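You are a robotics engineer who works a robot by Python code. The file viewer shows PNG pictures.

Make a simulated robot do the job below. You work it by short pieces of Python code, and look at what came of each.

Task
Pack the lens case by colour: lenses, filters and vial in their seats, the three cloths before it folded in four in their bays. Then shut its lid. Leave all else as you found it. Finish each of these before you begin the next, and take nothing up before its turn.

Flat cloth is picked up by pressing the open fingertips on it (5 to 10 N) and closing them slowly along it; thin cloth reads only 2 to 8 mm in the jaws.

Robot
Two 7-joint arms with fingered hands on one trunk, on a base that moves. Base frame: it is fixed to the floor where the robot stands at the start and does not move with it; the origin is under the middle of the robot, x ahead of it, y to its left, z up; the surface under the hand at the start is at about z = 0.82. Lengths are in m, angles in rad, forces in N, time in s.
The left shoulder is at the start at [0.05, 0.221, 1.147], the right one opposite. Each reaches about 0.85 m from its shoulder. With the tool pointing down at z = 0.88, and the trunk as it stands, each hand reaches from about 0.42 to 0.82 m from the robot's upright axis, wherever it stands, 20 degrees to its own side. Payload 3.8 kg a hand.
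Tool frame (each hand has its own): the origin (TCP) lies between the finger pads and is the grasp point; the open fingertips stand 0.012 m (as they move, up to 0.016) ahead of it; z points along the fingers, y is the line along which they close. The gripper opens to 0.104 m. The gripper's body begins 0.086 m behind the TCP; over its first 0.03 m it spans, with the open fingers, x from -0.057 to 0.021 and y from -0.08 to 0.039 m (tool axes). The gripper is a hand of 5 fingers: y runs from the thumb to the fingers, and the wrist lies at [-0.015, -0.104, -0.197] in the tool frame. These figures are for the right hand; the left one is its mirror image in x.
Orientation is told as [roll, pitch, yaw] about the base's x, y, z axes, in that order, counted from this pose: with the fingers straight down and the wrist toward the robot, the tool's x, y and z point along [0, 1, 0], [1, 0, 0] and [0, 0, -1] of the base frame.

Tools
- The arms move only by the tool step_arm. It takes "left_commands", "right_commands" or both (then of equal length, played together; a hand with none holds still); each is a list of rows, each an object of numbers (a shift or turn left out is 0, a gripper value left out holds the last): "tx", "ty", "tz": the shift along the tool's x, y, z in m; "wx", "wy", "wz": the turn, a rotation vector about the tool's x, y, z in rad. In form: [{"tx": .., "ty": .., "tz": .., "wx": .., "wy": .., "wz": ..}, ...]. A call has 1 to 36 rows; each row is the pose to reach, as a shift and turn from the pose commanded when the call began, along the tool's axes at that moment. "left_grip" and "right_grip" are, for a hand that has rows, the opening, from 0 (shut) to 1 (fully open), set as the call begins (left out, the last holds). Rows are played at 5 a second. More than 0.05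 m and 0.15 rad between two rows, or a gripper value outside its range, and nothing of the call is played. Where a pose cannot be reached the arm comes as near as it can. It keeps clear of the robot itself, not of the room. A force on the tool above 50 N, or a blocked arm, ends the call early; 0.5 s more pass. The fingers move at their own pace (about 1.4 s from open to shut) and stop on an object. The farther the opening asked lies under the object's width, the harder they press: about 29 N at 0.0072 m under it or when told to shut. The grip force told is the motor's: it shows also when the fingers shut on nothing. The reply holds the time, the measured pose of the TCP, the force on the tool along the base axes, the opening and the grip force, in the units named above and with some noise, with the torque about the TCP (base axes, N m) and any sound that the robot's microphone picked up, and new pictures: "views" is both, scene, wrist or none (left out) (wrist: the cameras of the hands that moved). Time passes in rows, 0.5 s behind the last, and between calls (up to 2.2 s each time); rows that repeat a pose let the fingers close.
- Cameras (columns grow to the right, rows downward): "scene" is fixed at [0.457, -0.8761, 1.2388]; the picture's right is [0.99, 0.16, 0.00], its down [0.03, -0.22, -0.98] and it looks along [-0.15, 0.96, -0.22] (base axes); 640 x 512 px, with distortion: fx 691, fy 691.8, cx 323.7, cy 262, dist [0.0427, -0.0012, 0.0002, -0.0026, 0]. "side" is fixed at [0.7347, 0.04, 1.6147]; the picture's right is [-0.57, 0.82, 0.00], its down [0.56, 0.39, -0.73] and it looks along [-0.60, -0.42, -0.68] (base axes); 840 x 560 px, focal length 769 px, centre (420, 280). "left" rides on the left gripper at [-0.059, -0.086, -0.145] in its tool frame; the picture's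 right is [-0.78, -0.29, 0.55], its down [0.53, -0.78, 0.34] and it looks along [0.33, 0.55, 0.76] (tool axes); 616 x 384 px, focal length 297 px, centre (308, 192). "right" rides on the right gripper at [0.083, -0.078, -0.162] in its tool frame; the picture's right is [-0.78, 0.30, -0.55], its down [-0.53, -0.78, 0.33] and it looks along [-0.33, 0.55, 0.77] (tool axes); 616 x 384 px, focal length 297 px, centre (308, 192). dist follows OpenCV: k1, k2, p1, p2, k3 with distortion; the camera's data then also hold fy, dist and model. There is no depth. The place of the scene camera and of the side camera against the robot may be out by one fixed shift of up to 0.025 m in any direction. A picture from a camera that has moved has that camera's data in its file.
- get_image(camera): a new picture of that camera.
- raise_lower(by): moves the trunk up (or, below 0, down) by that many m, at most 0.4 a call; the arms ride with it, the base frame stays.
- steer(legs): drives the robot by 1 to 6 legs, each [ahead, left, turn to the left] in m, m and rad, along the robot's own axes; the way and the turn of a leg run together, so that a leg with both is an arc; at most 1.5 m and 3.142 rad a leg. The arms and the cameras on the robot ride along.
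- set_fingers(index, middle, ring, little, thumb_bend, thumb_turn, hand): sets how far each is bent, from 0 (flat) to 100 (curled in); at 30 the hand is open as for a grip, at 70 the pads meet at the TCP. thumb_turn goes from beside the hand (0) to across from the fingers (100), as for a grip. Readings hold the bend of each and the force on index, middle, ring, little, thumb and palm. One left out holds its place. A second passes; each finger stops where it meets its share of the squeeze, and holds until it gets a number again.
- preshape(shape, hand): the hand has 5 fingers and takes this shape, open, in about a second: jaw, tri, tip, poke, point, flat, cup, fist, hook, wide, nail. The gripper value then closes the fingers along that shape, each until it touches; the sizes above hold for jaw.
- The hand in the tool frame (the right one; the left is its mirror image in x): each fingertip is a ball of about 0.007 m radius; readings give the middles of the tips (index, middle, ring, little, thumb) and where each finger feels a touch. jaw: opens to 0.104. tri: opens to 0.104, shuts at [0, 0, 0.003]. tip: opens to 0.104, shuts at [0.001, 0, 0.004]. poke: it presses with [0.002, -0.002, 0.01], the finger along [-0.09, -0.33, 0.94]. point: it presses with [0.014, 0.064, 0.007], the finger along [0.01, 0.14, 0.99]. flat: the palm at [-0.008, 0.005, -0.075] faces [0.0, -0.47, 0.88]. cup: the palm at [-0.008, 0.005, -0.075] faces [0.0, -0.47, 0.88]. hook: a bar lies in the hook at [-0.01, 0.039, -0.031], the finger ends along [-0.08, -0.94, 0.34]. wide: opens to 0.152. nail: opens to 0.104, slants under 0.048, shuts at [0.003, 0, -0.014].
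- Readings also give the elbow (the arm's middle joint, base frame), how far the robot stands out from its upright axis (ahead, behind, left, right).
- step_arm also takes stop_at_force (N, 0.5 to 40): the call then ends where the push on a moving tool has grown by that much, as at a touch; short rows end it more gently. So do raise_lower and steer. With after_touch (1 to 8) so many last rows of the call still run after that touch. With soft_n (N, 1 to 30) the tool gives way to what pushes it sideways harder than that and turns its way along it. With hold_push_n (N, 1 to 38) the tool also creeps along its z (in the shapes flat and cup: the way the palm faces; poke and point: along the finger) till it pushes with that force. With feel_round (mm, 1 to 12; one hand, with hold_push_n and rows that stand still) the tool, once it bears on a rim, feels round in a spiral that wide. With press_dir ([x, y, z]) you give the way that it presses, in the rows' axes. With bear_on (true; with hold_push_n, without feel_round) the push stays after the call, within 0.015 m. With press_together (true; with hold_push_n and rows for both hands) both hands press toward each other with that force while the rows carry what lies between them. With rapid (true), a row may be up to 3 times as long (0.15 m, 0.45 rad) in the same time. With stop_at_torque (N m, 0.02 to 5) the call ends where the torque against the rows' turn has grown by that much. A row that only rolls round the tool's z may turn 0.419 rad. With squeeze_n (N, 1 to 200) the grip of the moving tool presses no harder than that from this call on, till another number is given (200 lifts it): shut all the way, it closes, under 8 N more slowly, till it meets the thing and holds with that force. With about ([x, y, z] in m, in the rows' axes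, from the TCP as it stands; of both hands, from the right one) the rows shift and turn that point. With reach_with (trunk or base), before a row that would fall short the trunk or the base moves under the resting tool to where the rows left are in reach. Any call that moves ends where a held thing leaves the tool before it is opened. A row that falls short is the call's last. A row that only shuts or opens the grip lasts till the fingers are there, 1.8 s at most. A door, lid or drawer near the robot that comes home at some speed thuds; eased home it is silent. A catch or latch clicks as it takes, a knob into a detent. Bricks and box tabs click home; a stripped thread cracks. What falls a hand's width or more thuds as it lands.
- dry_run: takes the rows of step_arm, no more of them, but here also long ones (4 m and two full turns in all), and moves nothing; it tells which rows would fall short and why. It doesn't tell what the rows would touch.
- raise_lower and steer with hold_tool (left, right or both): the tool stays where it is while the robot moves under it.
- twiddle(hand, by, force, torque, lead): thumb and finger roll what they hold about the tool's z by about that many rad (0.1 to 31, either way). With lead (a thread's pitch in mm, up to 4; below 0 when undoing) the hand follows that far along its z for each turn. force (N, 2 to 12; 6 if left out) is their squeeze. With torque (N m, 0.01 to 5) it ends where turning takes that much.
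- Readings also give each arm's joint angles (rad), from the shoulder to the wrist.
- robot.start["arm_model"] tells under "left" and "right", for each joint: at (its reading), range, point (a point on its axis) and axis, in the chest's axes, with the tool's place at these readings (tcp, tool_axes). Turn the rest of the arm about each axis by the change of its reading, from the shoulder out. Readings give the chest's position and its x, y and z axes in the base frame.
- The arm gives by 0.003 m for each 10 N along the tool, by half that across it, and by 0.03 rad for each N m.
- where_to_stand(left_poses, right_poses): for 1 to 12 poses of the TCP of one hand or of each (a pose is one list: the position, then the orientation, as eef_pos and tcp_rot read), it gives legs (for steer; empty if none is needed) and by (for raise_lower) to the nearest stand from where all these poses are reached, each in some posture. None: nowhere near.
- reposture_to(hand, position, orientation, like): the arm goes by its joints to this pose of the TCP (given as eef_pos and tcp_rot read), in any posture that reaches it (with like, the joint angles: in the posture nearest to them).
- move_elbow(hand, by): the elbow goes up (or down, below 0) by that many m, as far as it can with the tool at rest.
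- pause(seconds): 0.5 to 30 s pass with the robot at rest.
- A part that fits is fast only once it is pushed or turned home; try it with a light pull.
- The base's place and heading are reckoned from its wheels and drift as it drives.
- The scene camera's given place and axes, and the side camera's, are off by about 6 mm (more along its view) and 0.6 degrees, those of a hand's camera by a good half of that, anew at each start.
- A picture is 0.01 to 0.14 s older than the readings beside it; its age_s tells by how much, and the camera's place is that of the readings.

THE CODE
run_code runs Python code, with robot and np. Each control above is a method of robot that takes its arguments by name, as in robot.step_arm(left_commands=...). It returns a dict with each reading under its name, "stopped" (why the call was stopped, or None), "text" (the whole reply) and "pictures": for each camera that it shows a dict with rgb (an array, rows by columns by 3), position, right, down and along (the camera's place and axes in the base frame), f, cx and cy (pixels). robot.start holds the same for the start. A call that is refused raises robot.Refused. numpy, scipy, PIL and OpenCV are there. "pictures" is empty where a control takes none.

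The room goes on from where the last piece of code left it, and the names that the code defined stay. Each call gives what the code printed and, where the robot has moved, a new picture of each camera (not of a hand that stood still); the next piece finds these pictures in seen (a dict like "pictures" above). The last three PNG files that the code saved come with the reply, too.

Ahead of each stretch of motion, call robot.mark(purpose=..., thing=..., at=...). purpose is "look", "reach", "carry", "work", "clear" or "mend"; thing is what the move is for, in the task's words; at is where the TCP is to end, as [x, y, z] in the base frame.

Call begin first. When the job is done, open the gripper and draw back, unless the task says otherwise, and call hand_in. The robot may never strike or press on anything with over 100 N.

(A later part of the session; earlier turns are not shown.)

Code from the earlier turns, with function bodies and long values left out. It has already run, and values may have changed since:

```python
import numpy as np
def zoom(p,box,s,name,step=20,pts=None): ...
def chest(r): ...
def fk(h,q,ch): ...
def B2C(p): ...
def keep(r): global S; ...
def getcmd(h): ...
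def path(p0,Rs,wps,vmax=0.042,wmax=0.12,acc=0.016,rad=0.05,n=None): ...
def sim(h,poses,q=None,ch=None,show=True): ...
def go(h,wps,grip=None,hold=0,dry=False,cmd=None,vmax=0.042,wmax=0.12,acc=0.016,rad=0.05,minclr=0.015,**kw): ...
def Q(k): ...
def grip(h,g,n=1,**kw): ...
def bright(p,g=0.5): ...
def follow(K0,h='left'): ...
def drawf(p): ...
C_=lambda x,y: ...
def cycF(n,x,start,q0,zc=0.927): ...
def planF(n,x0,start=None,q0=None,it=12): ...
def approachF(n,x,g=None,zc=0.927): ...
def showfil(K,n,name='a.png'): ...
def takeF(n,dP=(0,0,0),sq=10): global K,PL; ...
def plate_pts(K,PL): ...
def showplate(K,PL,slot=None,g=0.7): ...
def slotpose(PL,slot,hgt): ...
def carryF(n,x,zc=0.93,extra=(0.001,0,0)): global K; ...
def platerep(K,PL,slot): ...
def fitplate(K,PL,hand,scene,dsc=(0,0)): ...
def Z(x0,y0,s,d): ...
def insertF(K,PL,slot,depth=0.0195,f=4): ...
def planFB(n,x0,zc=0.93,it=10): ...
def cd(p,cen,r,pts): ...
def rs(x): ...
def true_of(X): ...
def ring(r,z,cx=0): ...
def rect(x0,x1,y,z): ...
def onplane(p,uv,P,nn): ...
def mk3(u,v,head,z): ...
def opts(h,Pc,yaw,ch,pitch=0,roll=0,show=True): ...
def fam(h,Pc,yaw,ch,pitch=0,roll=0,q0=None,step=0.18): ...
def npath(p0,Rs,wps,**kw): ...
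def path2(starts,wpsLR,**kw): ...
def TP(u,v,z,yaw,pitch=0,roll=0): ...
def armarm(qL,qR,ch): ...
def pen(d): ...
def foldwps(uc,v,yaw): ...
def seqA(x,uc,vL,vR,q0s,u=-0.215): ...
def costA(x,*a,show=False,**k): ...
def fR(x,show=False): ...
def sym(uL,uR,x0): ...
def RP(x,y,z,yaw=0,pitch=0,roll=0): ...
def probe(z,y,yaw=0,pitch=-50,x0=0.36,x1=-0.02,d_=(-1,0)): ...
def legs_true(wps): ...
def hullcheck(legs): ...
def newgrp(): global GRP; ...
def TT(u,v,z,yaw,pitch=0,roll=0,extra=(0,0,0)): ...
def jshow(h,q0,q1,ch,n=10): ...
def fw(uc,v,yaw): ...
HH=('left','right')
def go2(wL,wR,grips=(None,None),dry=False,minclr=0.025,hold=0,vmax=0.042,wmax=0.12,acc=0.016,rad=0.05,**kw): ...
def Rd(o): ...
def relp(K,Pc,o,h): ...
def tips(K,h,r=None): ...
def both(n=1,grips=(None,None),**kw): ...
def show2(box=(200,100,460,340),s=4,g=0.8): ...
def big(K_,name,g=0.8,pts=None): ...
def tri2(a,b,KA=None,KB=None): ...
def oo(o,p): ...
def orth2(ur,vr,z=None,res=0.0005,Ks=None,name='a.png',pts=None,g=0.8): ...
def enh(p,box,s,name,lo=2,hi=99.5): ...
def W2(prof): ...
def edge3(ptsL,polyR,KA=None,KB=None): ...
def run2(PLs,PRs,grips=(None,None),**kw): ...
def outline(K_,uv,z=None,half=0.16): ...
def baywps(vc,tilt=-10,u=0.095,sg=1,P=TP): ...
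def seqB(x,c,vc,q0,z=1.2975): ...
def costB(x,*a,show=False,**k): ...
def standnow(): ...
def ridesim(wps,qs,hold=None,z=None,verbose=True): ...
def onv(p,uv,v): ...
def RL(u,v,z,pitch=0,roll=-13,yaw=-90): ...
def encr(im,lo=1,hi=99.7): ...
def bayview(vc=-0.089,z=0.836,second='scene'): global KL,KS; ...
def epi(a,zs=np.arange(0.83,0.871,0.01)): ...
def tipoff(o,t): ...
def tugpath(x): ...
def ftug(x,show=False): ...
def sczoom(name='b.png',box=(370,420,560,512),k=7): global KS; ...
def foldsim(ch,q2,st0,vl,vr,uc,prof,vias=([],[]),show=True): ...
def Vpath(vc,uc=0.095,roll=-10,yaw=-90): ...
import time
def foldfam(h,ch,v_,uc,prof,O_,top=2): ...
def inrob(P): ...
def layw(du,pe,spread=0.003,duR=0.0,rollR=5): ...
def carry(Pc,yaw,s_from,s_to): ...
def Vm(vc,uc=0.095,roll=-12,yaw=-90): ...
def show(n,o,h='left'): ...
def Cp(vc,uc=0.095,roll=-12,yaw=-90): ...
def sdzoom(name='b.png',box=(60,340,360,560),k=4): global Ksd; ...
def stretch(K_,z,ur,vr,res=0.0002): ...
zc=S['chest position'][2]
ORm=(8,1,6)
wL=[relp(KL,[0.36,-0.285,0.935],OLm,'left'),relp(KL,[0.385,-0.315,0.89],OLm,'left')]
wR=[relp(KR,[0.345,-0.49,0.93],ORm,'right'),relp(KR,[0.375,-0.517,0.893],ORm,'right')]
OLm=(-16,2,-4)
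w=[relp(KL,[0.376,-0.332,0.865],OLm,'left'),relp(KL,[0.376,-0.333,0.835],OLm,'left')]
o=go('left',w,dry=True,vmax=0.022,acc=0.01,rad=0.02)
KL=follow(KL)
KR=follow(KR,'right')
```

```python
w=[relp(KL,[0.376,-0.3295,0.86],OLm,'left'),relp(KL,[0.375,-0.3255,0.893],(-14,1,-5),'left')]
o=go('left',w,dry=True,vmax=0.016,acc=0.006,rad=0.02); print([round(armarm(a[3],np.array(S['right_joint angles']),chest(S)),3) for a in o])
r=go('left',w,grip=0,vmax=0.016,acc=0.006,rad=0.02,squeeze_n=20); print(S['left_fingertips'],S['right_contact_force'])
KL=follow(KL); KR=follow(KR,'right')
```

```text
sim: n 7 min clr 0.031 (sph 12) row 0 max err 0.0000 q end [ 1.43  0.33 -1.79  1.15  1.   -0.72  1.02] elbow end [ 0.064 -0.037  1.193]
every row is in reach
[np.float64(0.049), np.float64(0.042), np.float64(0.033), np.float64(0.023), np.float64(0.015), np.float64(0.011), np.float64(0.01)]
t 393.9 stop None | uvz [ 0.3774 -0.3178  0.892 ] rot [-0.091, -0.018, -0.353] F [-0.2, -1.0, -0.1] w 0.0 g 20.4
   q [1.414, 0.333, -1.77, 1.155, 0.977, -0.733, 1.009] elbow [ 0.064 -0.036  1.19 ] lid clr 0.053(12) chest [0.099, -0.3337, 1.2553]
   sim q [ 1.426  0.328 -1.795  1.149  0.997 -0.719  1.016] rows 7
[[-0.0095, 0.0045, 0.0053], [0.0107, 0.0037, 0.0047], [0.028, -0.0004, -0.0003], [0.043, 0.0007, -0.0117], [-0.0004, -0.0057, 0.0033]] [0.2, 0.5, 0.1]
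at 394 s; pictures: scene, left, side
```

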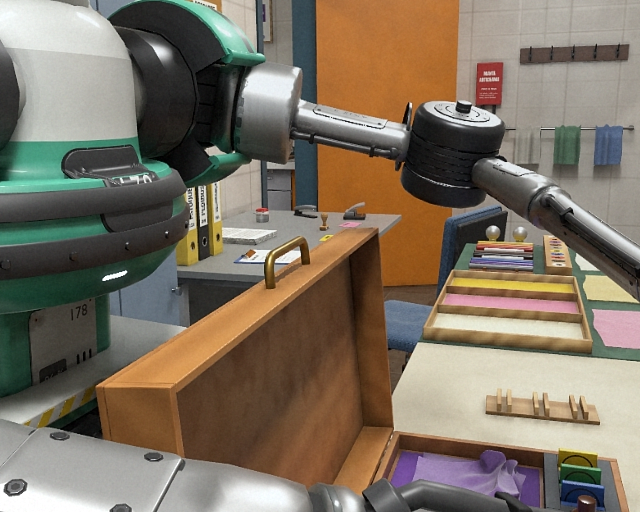

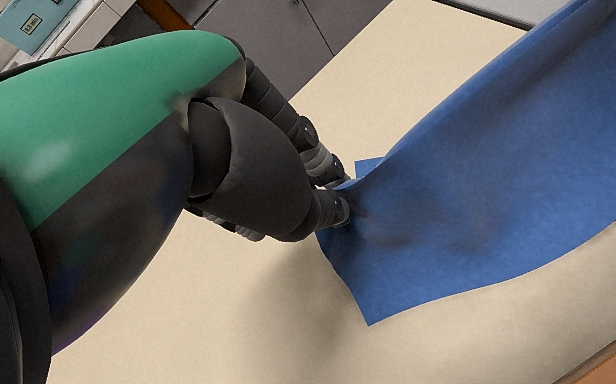

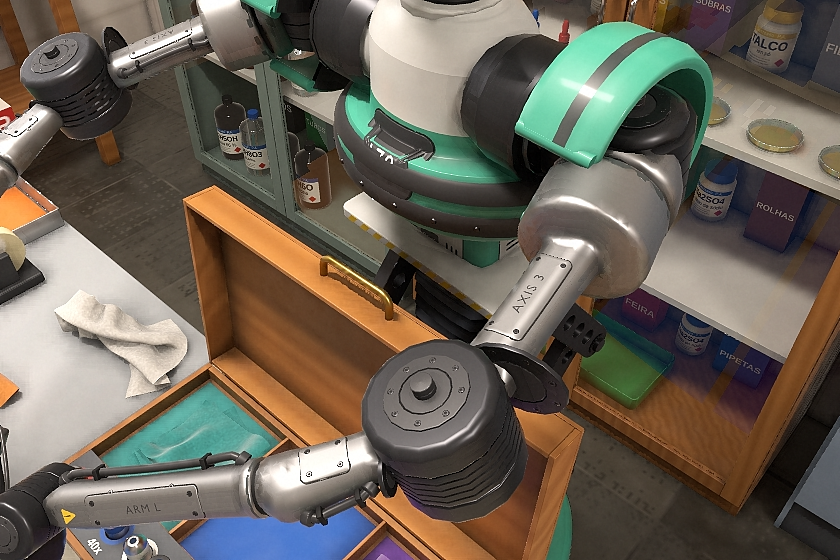

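```python
OL=(-12,1,-5); OR=(12,1,6); sp=0.1915
def bluepath(vL_):
    return ([relp(KL,[0.368,-0.31,0.945],OL,'left'),relp(KL,[0.335,(vL_-0.31)/2,0.965],OL,'left'),relp(KL,[0.303,vL_,0.958],OL,'left')],
            [relp(KR,[0.367,-0.31-sp,0.945],OR,'right'),relp(KR,[0.335,(vL_-0.31)/2-sp,0.965],OR,'right'),relp(KR,[0.303,vL_-sp,0.958],OR,'right')])
prB=[(0.315,0.938,0,0.4),(0.34,0.925,0.2,0.8),(0.375,0.907,0.5,1),(0.41,0.873,0.9,1),(0.436,0.840,1,1)]
def bluelay(vL_): return ([relp(KL,[u,vL_+0.0008*s,z],(OL[0],1+p*8,OL[2]),'left') for u,z,p,s in prB],[relp(KR,[u,vL_-sp-0.0008*s,z],(OR[0],1+p*8,OR[2]),'right') for u,z,p,s in prB])
for vL_ in (-0.27,-0.25,-0.225):
    a,b=bluepath(vL_); c,d=bluelay(vL_); print(vL_)
    for h,w in (('left',a+c),('right',b+d)):
        o=sim(h,path(*getcmd(h),w,vmax=0.02,rad=0.02),show=False); show(h,o,h)
```

```text
-0.27
   left 17 {'clr': 0.58, 'q6': 0.95, 'lim': 2.71, 'elb': 2.24, 'dq': 2.28, 'err': 1.49} [ 1.3   0.28 -1.81  0.82  0.92 -0.43  0.96] [ 0.06 -0.05  1.16]
   right 17 {'clr': 0.68, 'q6': 0.92, 'lim': 2.49, 'elb': 1.41, 'dq': 1.74, 'err': 1.49} [ 1.19  0.22 -1.47  0.57  1.4  -0.41  0.06] [ 0.02 -0.58  1.13]
-0.25
   left 17 {'clr': 0.56, 'q6': 0.92, 'lim': 2.93, 'elb': 2.37, 'dq': 2.29, 'err': 1.49} [ 1.3   0.33 -1.81  0.86  0.93 -0.41  0.95] [ 0.05 -0.04  1.16]
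   right 17 {'clr': 0.51, 'q6': 0.91, 'lim': 2.35, 'elb': 1.39, 'dq': 1.69, 'err': 1.49} [ 1.19  0.18 -1.49  0.57  1.34 -0.41  0.14] [ 0.03 -0.57  1.14]
-0.225
   left 18 {'clr': 0.53, 'q6': 0.87, 'lim': 3.0, 'elb': 2.49, 'dq': 2.36, 'err': 1.49} [ 1.3   0.39 -1.81  0.9   0.96 -0.39  0.91] [ 0.05 -0.02  1.16]
   right 18 {'clr': 0.26, 'q6': 0.91, 'lim': 2.13, 'elb': 1.3, 'dq': 1.65, 'err': 1.49} [ 1.2   0.13 -1.51  0.54  1.29 -0.41  0.21] [ 0.03 -0.55  1.14]
at 394 s; pictures: scene, side
```

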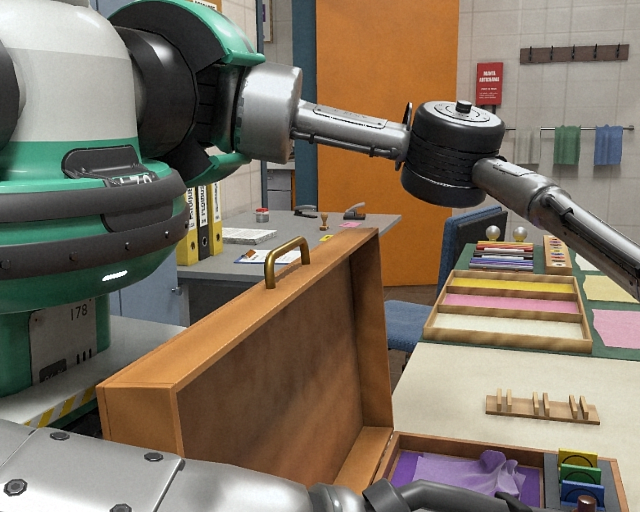

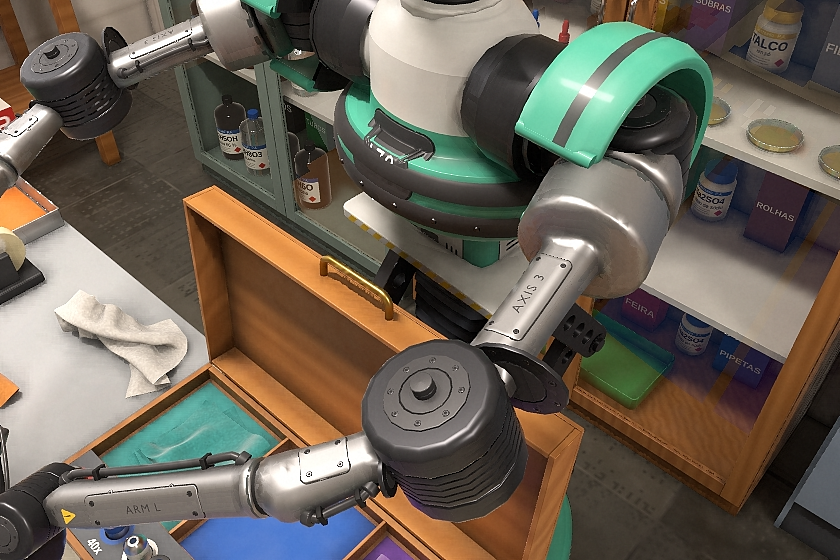

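```python
vL=-0.255; a,b=bluepath(vL)
o=go2(a,b,dry=True,vmax=0.025,acc=0.008,rad=0.04)
robot.mark(purpose='work',thing='blue cloth',at=[float(x) for x in a[-1][0]])
r=go2(a,b,vmax=0.025,acc=0.008,rad=0.04,minclr=0.02)
KL=follow(KL); KR=follow(KR,'right')
zoom(bright(Q(KL),0.7),(280,0,616,336),3,'b.png',20); zoom(bright(Q(KR),0.7),(0,40,340,380),3,'c.png',20)
```

```text
left {'clr': 1.21, 'q6': 1.65, 'lim': 2.98, 'elb': 3.4, 'dq': 2.72, 'err': 1.5} rows 9 [ 1.54  0.72 -1.77  1.73  0.89 -0.91  1.18]
right {'clr': 2.87, 'q6': 1.52, 'lim': 4.06, 'elb': 3.41, 'dq': 3.15, 'err': 1.5} rows 9 [ 1.36  0.74 -1.54  1.64  1.   -0.87  0.81]
arm-arm 0.010 ['every row is in reach']
t 396.0 stop None | uvz [ 0.3036 -0.2493  0.9559] rot [-0.092, -0.016, -0.318] F [-0.1, -1.5, 0.0] w 0.0 g 20.0
   q [1.56, 0.721, -1.791, 1.733, 0.902, -0.899, 1.19] elbow [0.029 0.069 1.232] lid clr 0.087(12) chest [0.099, -0.3335, 1.2541]
t 396.0 stop None | uvz [ 0.311  -0.4327  0.957 ] rot [0.107, -0.018, 0.107] F [-0.1, 0.7, 0.1] w 0.0 g 19.7
   q [1.365, 0.742, -1.532, 1.637, 0.993, -0.876, 0.812] elbow [-0.021 -0.718  1.195] lid clr 0.137(0) chest [0.099, -0.3335, 1.2541]
at 397 s; pictures: scene, right, left, side, b.png, c.png
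```

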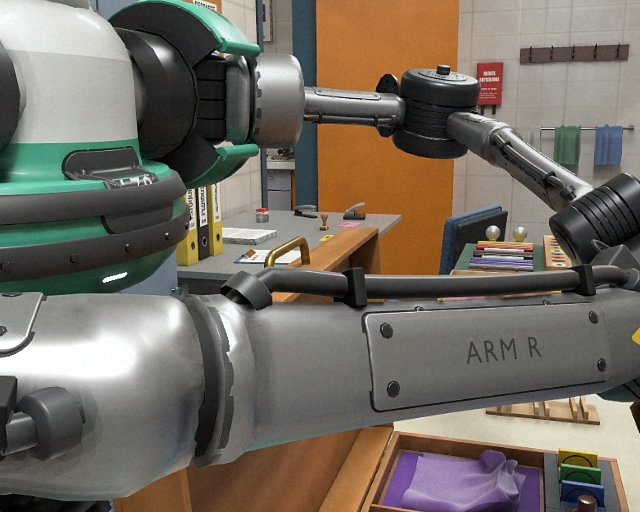

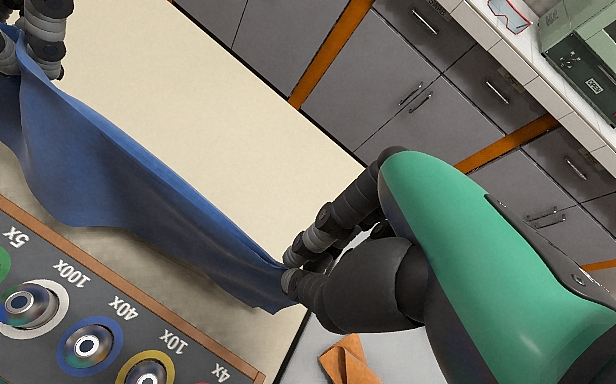

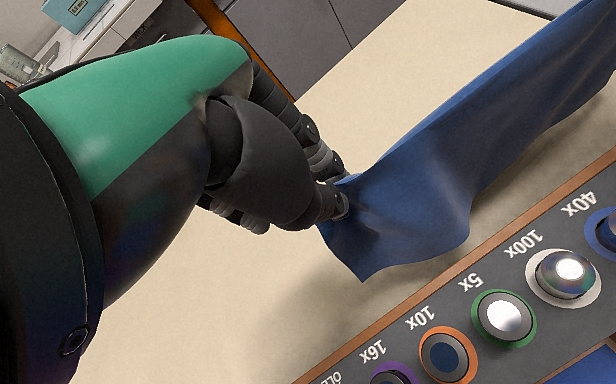

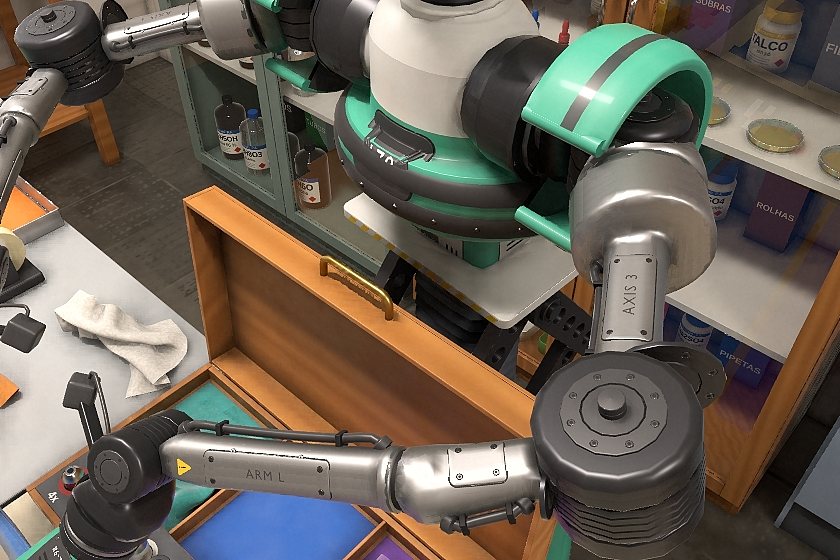

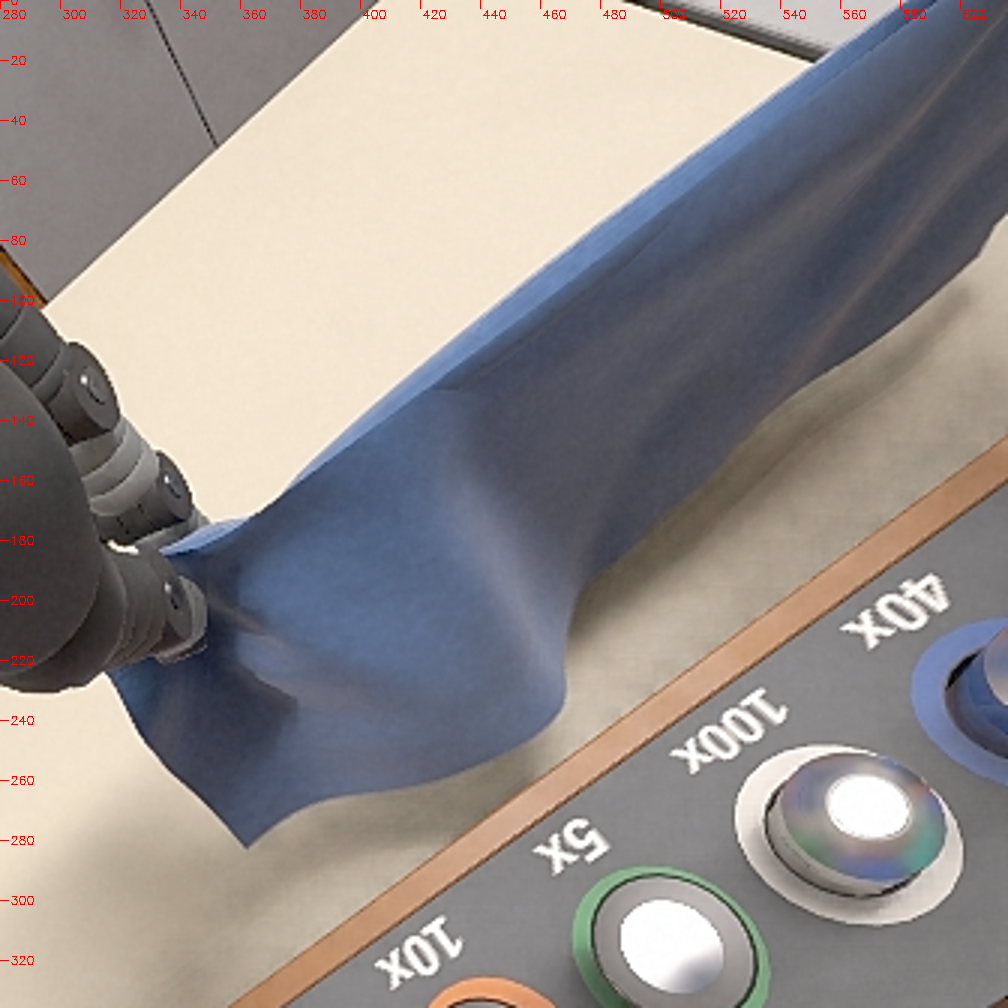

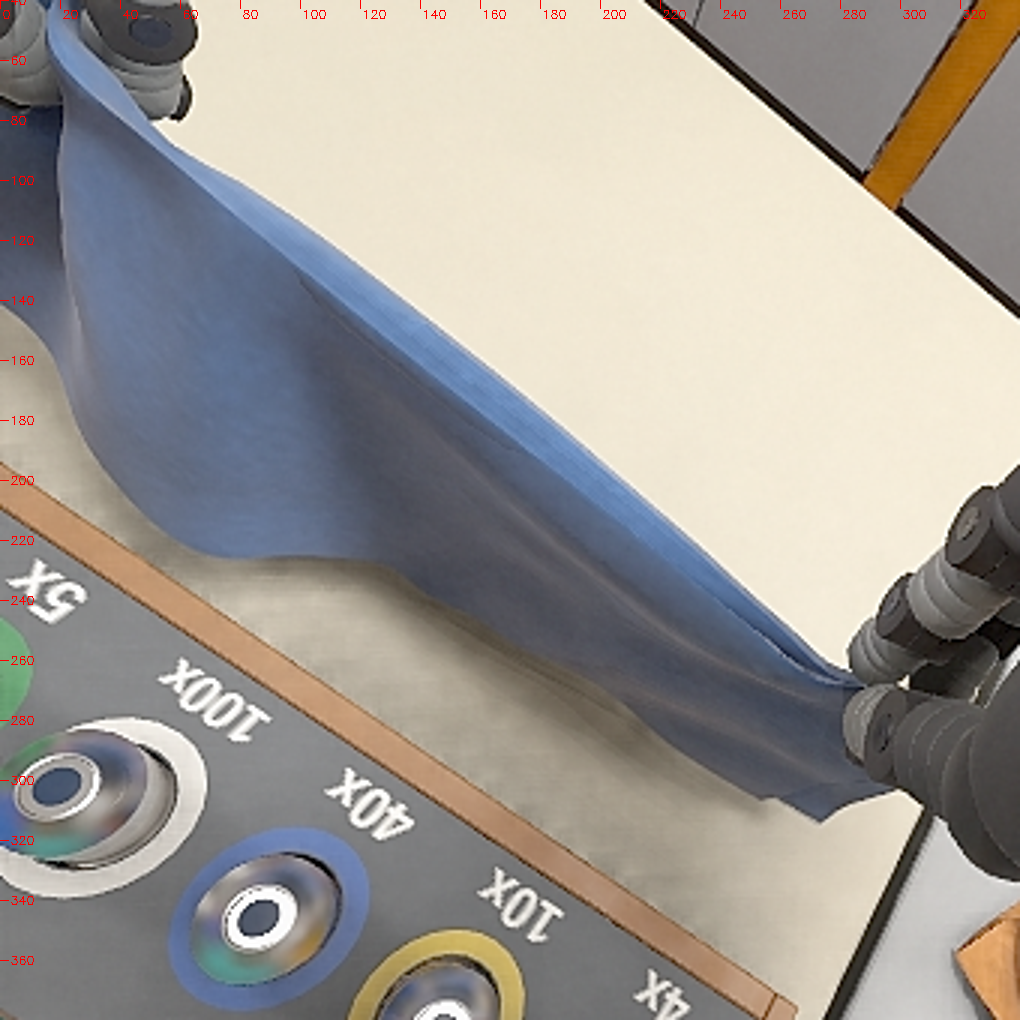

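```python
c,d=bluelay(vL)
robot.mark(purpose='work',thing='blue cloth',at=[float(x) for x in c[-1][0]])
r=go2(c,d,vmax=0.018,acc=0.008,rad=0.02,minclr=0.018)
KL=follow(KL); KR=follow(KR,'right'); orth2((0.27,0.49),(-0.50,-0.20),res=0.0003)
```

```text
t 399.8 stop None | uvz [ 0.438  -0.2447  0.8383] rot [-0.095, -0.152, -0.316] F [-0.2, -1.0, -0.1] w 0.0 g 20.5
   q [1.297, 0.316, -1.799, 0.841, 0.948, -0.417, 0.923] elbow [ 0.055 -0.041  1.157] lid clr 0.025(12) chest [0.099, -0.3336, 1.2555]
t 399.8 stop None | uvz [ 0.4429 -0.428   0.8384] rot [0.112, -0.154, 0.112] F [-0.1, 0.5, 0.4] w 0.0 g 20.2
   q [1.175, 0.188, -1.435, 0.562, 1.337, -0.424, 0.093] elbow [ 0.024 -0.572  1.132] lid clr 0.022(11) chest [0.099, -0.3336, 1.2555]
at 400 s; pictures: scene, right, left, side, a.png
```

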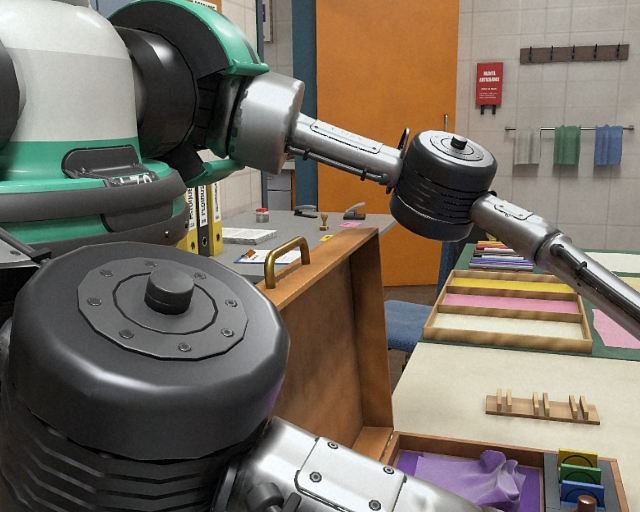

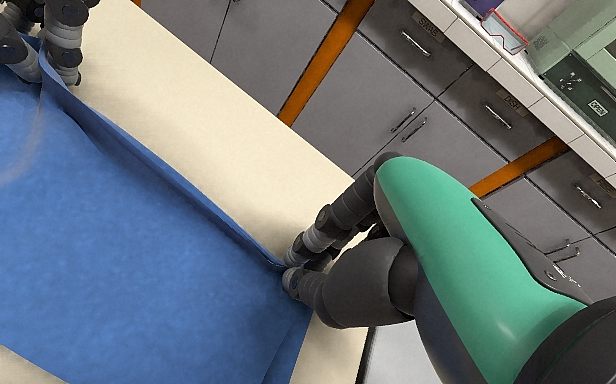

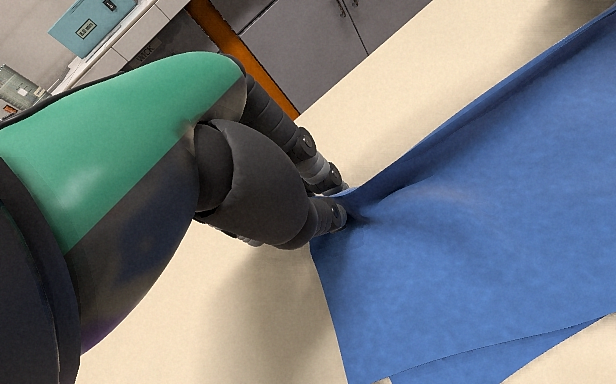

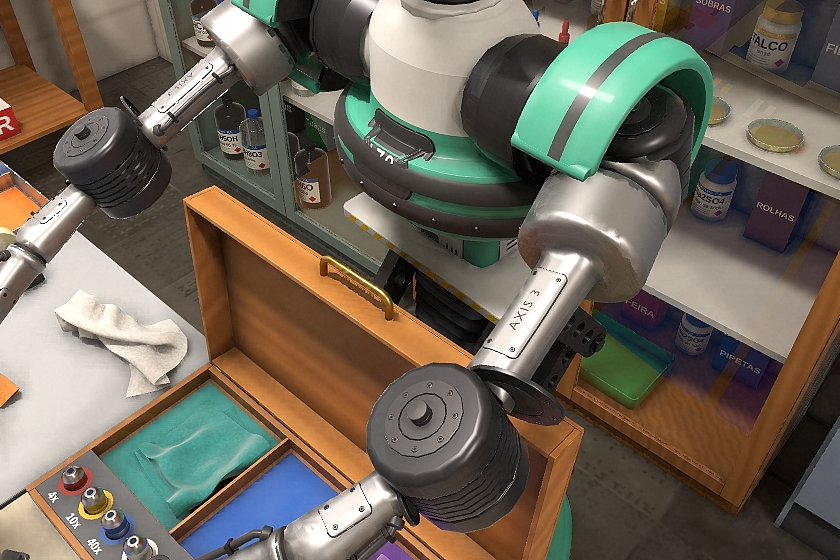

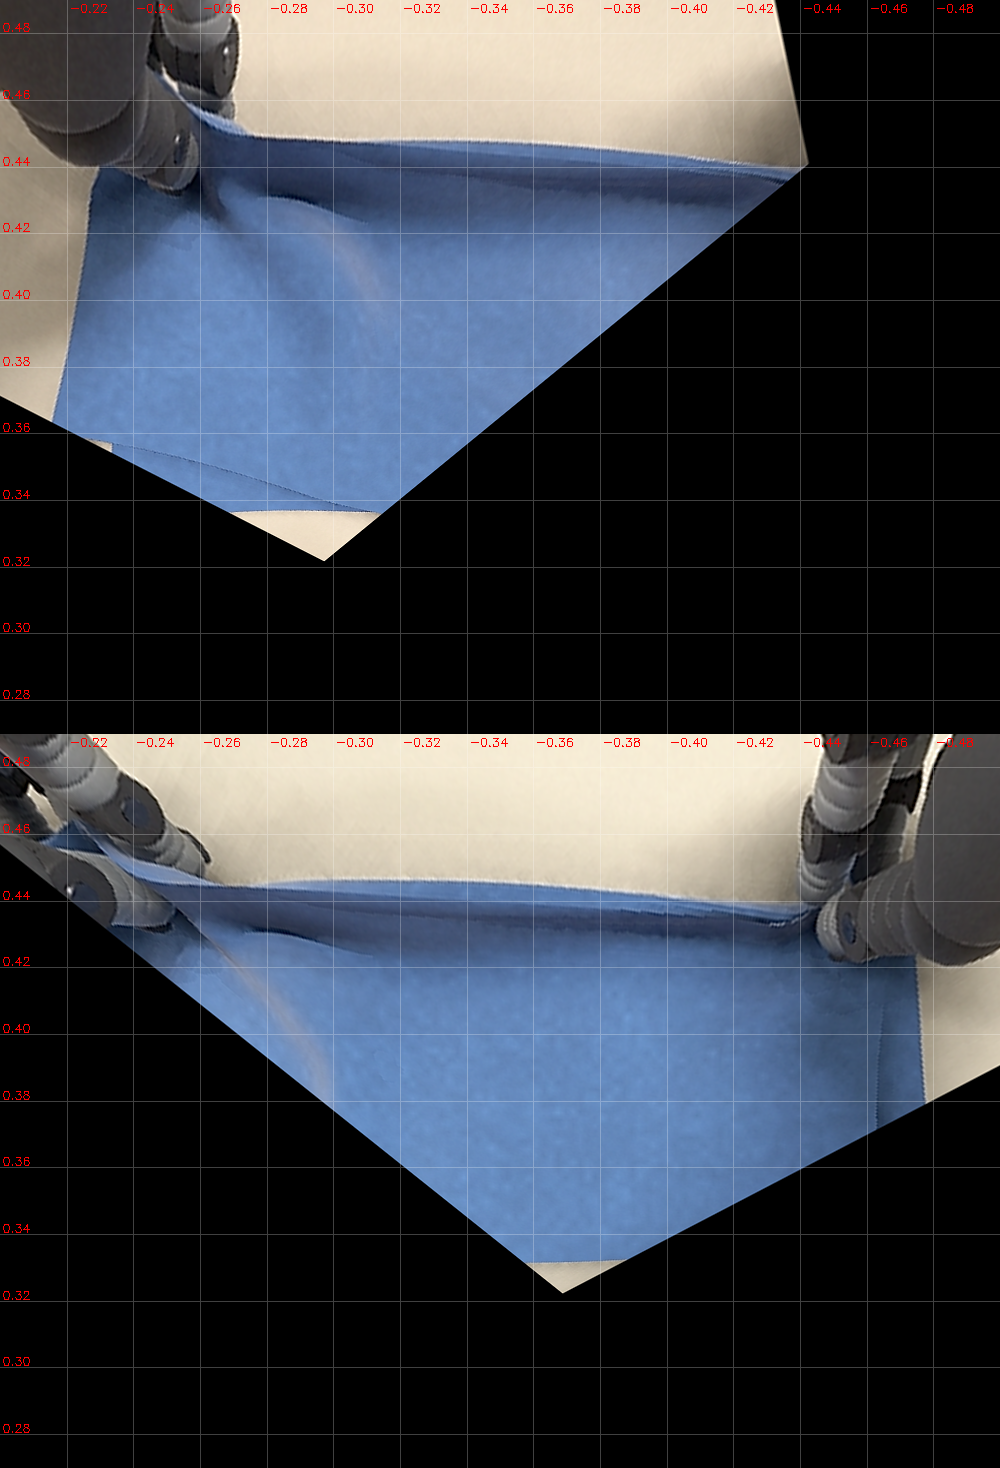

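```python
pr=[(0.436,0.840,0.0),(0.436,0.841,0.0),(0.437,0.848,0.0),(0.436,0.864,0),(0.431,0.888,-0.002),(0.420,0.915,-0.004),(0.408,0.935,-0.005)]
PL=[relp(KL,[u,vL+0.0008-d,z],(OL[0],9-(z-0.84)*60,OL[2]),'left') for u,z,d in pr]; PR=[relp(KR,[u,vL-sp-0.0008+d,z],(OR[0],9-(z-0.84)*60,OR[2]),'right') for u,z,d in pr]
for h,P_ in zip(HH,(PL,PR)): o=sim(h,P_)
robot.mark(purpose='clear',thing='blue cloth',at=[float(x) for x in PL[-1][0]])
r=run2(PL,PR,grips=(0.3,0.3))
KL=follow(KL); KR=follow(KR,'right'); orth2((0.29,0.49),(-0.50,-0.19),res=0.0003)
```

```text
sim: n 7 min clr 0.025 (sph 12) row 0 max err 0.0000 q end [ 1.49  0.5  -1.78  1.2   1.09 -0.69  0.89] elbow end [0.055 0.011 1.214]
sim: n 7 min clr 0.023 (sph 11) row 0 max err 0.0000 q end [ 1.35  0.44 -1.5   1.03  1.2  -0.71  0.44] elbow end [ 0.022 -0.642  1.182]
t 401.8 stop None | uvz [ 0.4091 -0.2403  0.9324] rot [-0.094, -0.054, -0.321] F [-0.4, -0.6, 0.0] w 0.0297 g 0.1
   q [1.518, 0.497, -1.812, 1.21, 1.11, -0.675, 0.894] elbow [0.055 0.011 1.218] lid clr 0.070(12) chest [0.1, -0.3336, 1.2538]
t 401.8 stop None | uvz [ 0.4163 -0.4339  0.9335] rot [0.101, -0.058, 0.108] F [0.3, -0.1, 0.2] w 0.0304 g 0.0
   q [1.372, 0.438, -1.543, 1.04, 1.215, -0.702, 0.463] elbow [ 0.023 -0.642  1.186] lid clr 0.104(11) chest [0.1, -0.3336, 1.2538]
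at 402 s; pictures: scene, right, left, side, a.png
```

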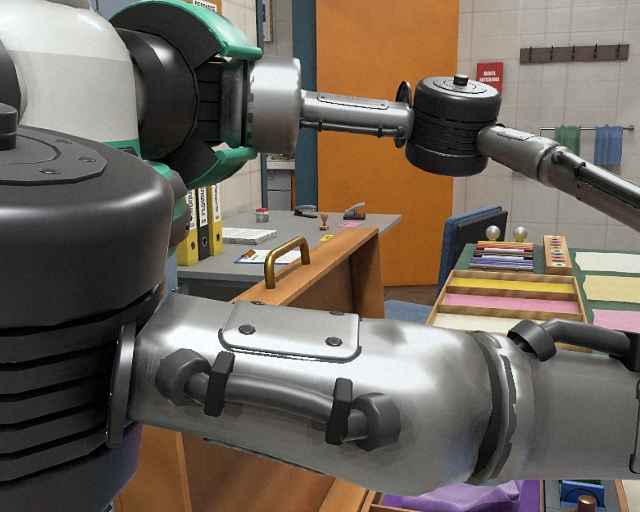

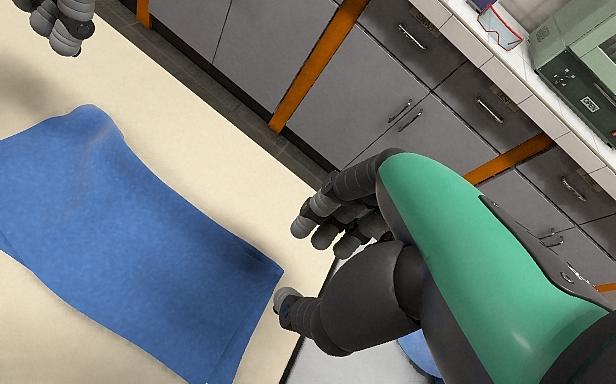

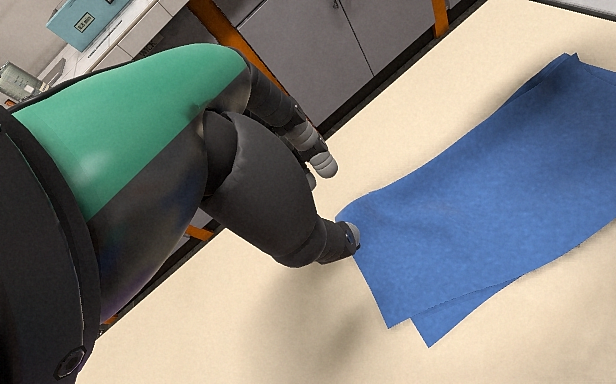

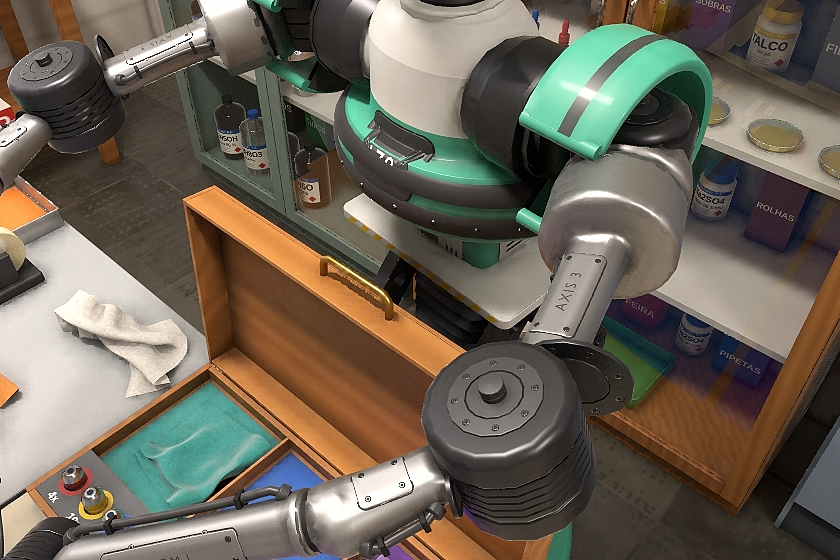

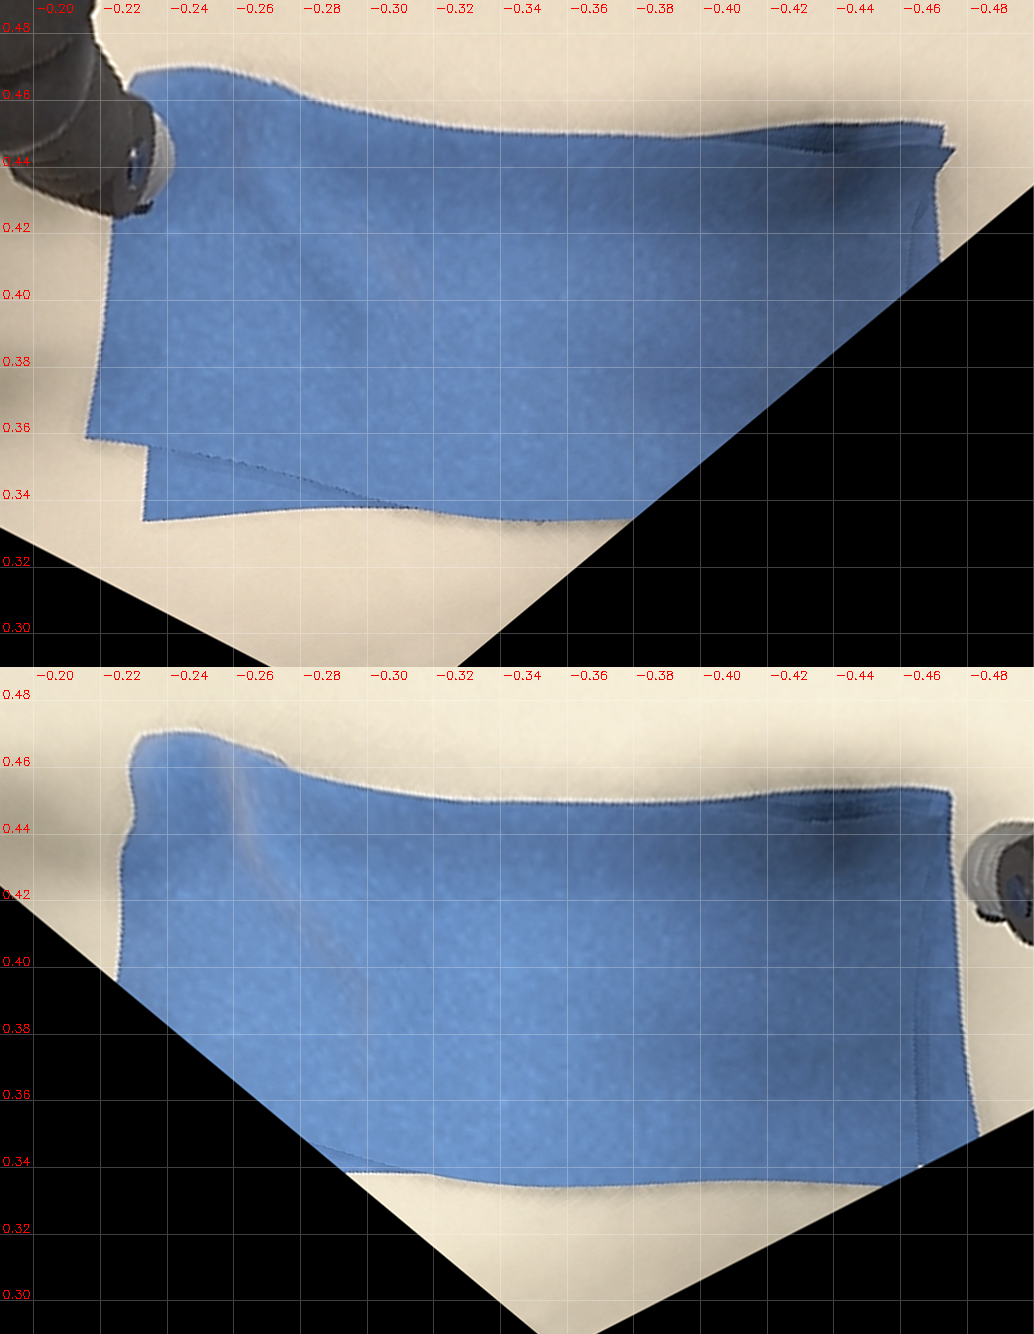

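```python
stD=standnow(); chD=mk3(*stD,zc); qL=np.array(S['left_joint angles']); qR=np.array(S['right_joint angles'])
def layB(pk=1.0): return [TP(0.097,v+0.162,z,-88,p*pk,-7) for v,z,p in [(-0.54,0.99,5),(-0.546,0.966,7),(-0.505,0.954,9),(-0.45,0.938,10),(-0.40,0.905,12),(-0.368,0.858,13)]]
t0=time.time()
for stE in ((-0.283,-0.28,-33),(-0.283,-0.22,-36),(-0.286,-0.18,-42),(-0.288,-0.13,-48),(-0.278,-0.25,-27)):
    chE=mk3(*stE,zc); Pp,yp=carry([0.375,-0.35,0.95],-90,np.array(stE),stD)
    o0=sim('left',path(*fk('left',qL,chD)[:2],[TP(*Pp,yp,0,0)]),qL,chD,show=False); q=o0[-1][3]; print(stE,'pre',Pp.round(2),round(yp)); show('pre',o0)
    o=sim('left',path(*fk('left',q,chE)[:2],[TP(0.393,-0.35,0.831,-90,0,0)]),q,chE,show=False); show('down',o); q=o[-1][3]
    for pk in (1,0.3):
        W=layB(pk); o=sim('left',path(*fk('left',q,chE)[:2],[TP(0.385,-0.35,1.0,-90,0,0),TP(0.25,-0.36,1.04,-89,0,-5),TP(0.11,-0.37,1.03,-88,2,-7)]+W,vmax=0.03,rad=0.02),q,chE,show=False); show('lay %.1f'%pk,o)
print(time.time()-t0)
```

```text
(-0.283, -0.28, -33) pre [ 0.35 -0.05  0.95] -61
   pre 10 {'clr': 1.54, 'q6': 1.33, 'lim': 3.01, 'elb': 3.3, 'dq': 1.06, 'err': 1.5} [ 1.42  0.92 -1.54  1.14  2.05 -0.96 -0.99] [-0.    0.11  1.21]
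   down 6 {'clr': 1.3, 'q6': 2.03, 'lim': 2.73, 'elb': 1.76, 'dq': 2.33, 'err': 1.49} [ 1.21  0.67 -1.48  0.68  2.18 -0.92 -1.33] [ 0.14 -0.1   1.15]
   lay 1.0 26 {'clr': 0.31, 'q6': 0.94, 'lim': 1.47, 'elb': 1.94, 'dq': 1.19, 'err': 1.49} [ 1.41  1.74 -2.15  2.12  2.5  -0.42 -1.59] [-0.    0.15  1.24]
   lay 0.3 26 {'clr': 0.37, 'q6': 0.97, 'lim': 2.27, 'elb': 1.94, 'dq': 1.87, 'err': 1.49} [ 1.32  1.71 -2.    2.18  1.98 -0.43 -1.01] [0.01 0.14 1.24]
(-0.283, -0.22, -36) pre [ 0.37 -0.07  0.95] -58
   pre 9 {'clr': 1.54, 'q6': 1.33, 'lim': 3.01, 'elb': 3.13, 'dq': 0.98, 'err': 1.49} [ 1.43  0.86 -1.55  1.09  2.02 -0.93 -0.91] [0.01 0.1  1.21]
   down 6 {'clr': 1.26, 'q6': 1.97, 'lim': 2.85, 'elb': 1.46, 'dq': 2.16, 'err': 1.49} [ 1.22  0.58 -1.47  0.59  2.15 -0.91 -1.28] [ 0.14 -0.09  1.15]
   lay 1.0 26 {'clr': 0.31, 'q6': 0.59, 'lim': 1.82, 'elb': 1.68, 'dq': 1.02, 'err': 1.49} [ 1.35  1.64 -2.09  2.16  2.41 -0.26 -1.41] [0.05 0.18 1.24]
   lay 0.3 26 {'clr': 0.37, 'q6': 0.79, 'lim': 2.31, 'elb': 1.68, 'dq': 2.05, 'err': 1.49} [ 1.32  1.6  -1.99  2.2   1.7  -0.36 -0.63] [0.05 0.17 1.23]
(-0.286, -0.18, -42) pre [ 0.37 -0.04  0.95] -52
   pre 9 {'clr': 1.54, 'q6': 1.34, 'lim': 3.01, 'elb': 3.22, 'dq': 1.03, 'err': 1.49} [ 1.44  0.93 -1.57  1.12  2.01 -0.89 -0.86] [-0.    0.11  1.21]
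   down 6 {'clr': 1.33, 'q6': 1.86, 'lim': 2.79, 'elb': 1.65, 'dq': 2.29, 'err': 1.49} [ 1.21  0.67 -1.48  0.65  2.17 -0.85 -1.22] [ 0.16 -0.07  1.15]
   lay 1.0 26 {'clr': 0.31, 'q6': 0.38, 'lim': 1.48, 'elb': 1.85, 'dq': 0.81, 'err': 1.49} [ 1.43  1.66 -2.19  2.19  2.31 -0.17 -1.27] [0.08 0.19 1.24]
   lay 0.3 26 {'clr': 0.37, 'q6': 0.67, 'lim': 2.2, 'elb': 1.85, 'dq': 2.14, 'err': 1.49} [ 1.33  1.62 -2.02  2.23  1.49 -0.3  -0.36] [0.09 0.18 1.24]
(-0.288, -0.13, -48) pre [ 0.37 -0.01  0.95] -46
   pre 9 {'clr': 1.54, 'q6': 1.34, 'lim': 3.01, 'elb': 3.18, 'dq': 1.07, 'err': 1.49} [ 1.44  0.96 -1.58  1.1   2.   -0.86 -0.8 ] [-0.01  0.12  1.21]
   down 6 {'clr': 1.34, 'q6': 1.79, 'lim': 2.74, 'elb': 1.59, 'dq': 2.27, 'err': 1.49} [ 1.21  0.7  -1.49  0.63  2.18 -0.82 -1.17] [ 0.17 -0.06  1.15]
   lay 1.0 26 {'clr': 0.31, 'q6': 0.13, 'lim': 1.88, 'elb': 1.79, 'dq': 0.91, 'err': 1.49} [ 1.32  1.64 -2.1   2.21  1.89 -0.06 -0.77] [0.11 0.19 1.24]
   lay 0.3 26 {'clr': 0.37, 'q6': 0.62, 'lim': 2.14, 'elb': 1.79, 'dq': 2.18, 'err': 1.49} [ 1.35  1.6  -2.03  2.24  1.17 -0.28  0.03] [0.12 0.18 1.23]
(-0.278, -0.25, -27) pre [ 0.38 -0.15  0.95] -67
   pre 11 {'clr': 1.27, 'q6': 1.35, 'lim': 3.02, 'elb': 2.65, 'dq': 1.18, 'err': 1.49} [ 1.42  0.65 -1.5   0.95  2.   -1.01 -1.  ] [0.04 0.05 1.2 ]
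   down 6 {'clr': 1.23, 'q6': 2.18, 'lim': 2.4, 'elb': -0.18, 'dq': 0.92, 'err': -1.31} [ 1.26  0.2  -1.38  0.1   2.12 -1.07 -1.51] [ 0.11 -0.16  1.15]
   lay 1.0 26 {'clr': 0.32, 'q6': 2.45, 'lim': 0.0, 'elb': -0.38, 'dq': 2.51, 'err': -116.78} [ 0.91  0.42 -1.6   0.03  2.86 -1.65 -1.95] [ 0.08 -0.08  1.07]
   lay 0.3 26 {'clr': 0.61, 'q6': 2.45, 'lim': 0.0, 'elb': -0.38, 'dq': 2.95, 'err': -117.23} [ 1.    0.37 -1.83  0.03  2.86 -1.59 -1.77] [ 0.08 -0.1   1.08]
0.9508540630340576
at 402 s; pictures: none, as the robot has not moved
```

```python
stE=np.array((-0.283,-0.30,-34)); chE=mk3(*stE,zc); Pp,yp=carry([0.375,-0.35,0.95],-90,stE,stD); print(Pp,yp)
wL=[relp(KL,Pp,(yp,0,0),'left')]; wR=[relp(KR,[0.17,-0.50,1.20],(0,-5,0),'right')]
o=go2(wL,wR,dry=True,vmax=0.044,acc=0.018)
qs,_=ridesim([(-0.275,-0.303,-15),stE],{'left':o[0][-1][3],'right':o[1][-1][3]})
for w in ([stE],[(-0.275,-0.303,-15),stE]): hullcheck(legs_true(w))
q=qs['left']; o=sim('left',path(*fk('left',q,chE)[:2],[TP(0.393,-0.35,0.831,-90,0,0)]),q,chE,show=False); show('down',o); q=o[-1][3]
o=sim('left',path(*fk('left',q,chE)[:2],[TP(0.385,-0.35,1.0,-90,0,0),TP(0.25,-0.36,1.04,-89,0,-5),TP(0.11,-0.37,1.03,-88,2,-7)]+layB(0.8),vmax=0.03,rad=0.02),q,chE,show=False); show('lay',o); print([round(k[3][5],2) for k in o[10:]],[round(k[3][4],2) for k in o[10:]], min(armarm(k[3],qs['right'],chE) for k in o))
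```

```text
[ 0.33777545 -0.02252116  0.95      ] -60.35821654390912
left {'clr': 1.57, 'q6': 1.3, 'lim': 3.0, 'elb': 3.4, 'dq': 1.16, 'err': 1.5} rows 11 [ 1.39  0.99 -1.55  1.17  2.08 -0.96 -1.02]
right {'clr': 2.54, 'q6': 1.62, 'lim': 1.78, 'elb': 3.2, 'dq': 1.71, 'err': 1.49} rows 11 [ 1.86  1.   -1.36  2.08  1.42 -1.56  0.99]
arm-arm 0.037 ['every row is in reach']
{'left': (np.float64(0.057), 0, np.float64(1.0)), 'right': (np.float64(0.143), 0, np.float64(0.08))} {'left': ([0.37, -0.35, 0.93], [0.14, -0.05, 1.21], [1.39, 0.99, -1.55, 1.17, 2.08, -0.96, -1.02]), 'right': ([-0.0, -0.68, 1.19], [-0.37, -0.79, 1.3], [1.86, 1.0, -1.36, 2.08, 1.42, -1.56, 0.99])}
table clr [0.048 0.039 0.031 0.025 0.022] min 0.020 legs 0.025 end [-0.283 -0.3  ] -34.0
table clr [0.049 0.047 0.045 0.043 0.042 0.04  0.034 0.029 0.025 0.022] min 0.020 legs 0.024 end [-0.283 -0.3  ] -34.0
   down 5 {'clr': 1.29, 'q6': 2.01, 'lim': 2.63, 'elb': 2.05, 'dq': 2.18, 'err': 1.49} [ 1.2   0.76 -1.5   0.77  2.2  -0.91 -1.34] [ 0.14 -0.1   1.15]
   lay 26 {'clr': 0.33, 'q6': 1.04, 'lim': 1.61, 'elb': 2.22, 'dq': 1.37, 'err': 1.49} [ 1.43  1.82 -2.16  2.13  2.37 -0.47 -1.49] [-0.01  0.13  1.25]
[np.float64(-0.99), np.float64(-0.96), np.float64(-0.92), np.float64(-0.89), np.float64(-0.86), np.float64(-0.81), np.float64(-0.71), np.float64(-0.61), np.float64(-0.55), np.float64(-0.52), np.float64(-0.51), np.float64(-0.5), np.float64(-0.49), np.float64(-0.48), np.float64(-0.47), np.float64(-0.47)] [np.float64(1.94), np.float64(1.9), np.float64(1.86), np.float64(1.81), np.float64(1.75), np.float64(1.67), np.float64(1.58), np.float64(1.52), np.float64(1.59), np.float64(1.69), np.float64(1.81), np.float64(1.94), np.float64(2.08), np.float64(2.21), np.float64(2.32), np.float64(2.37)] 0.28315648326140763
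at 402 s; pictures: scene, side
```

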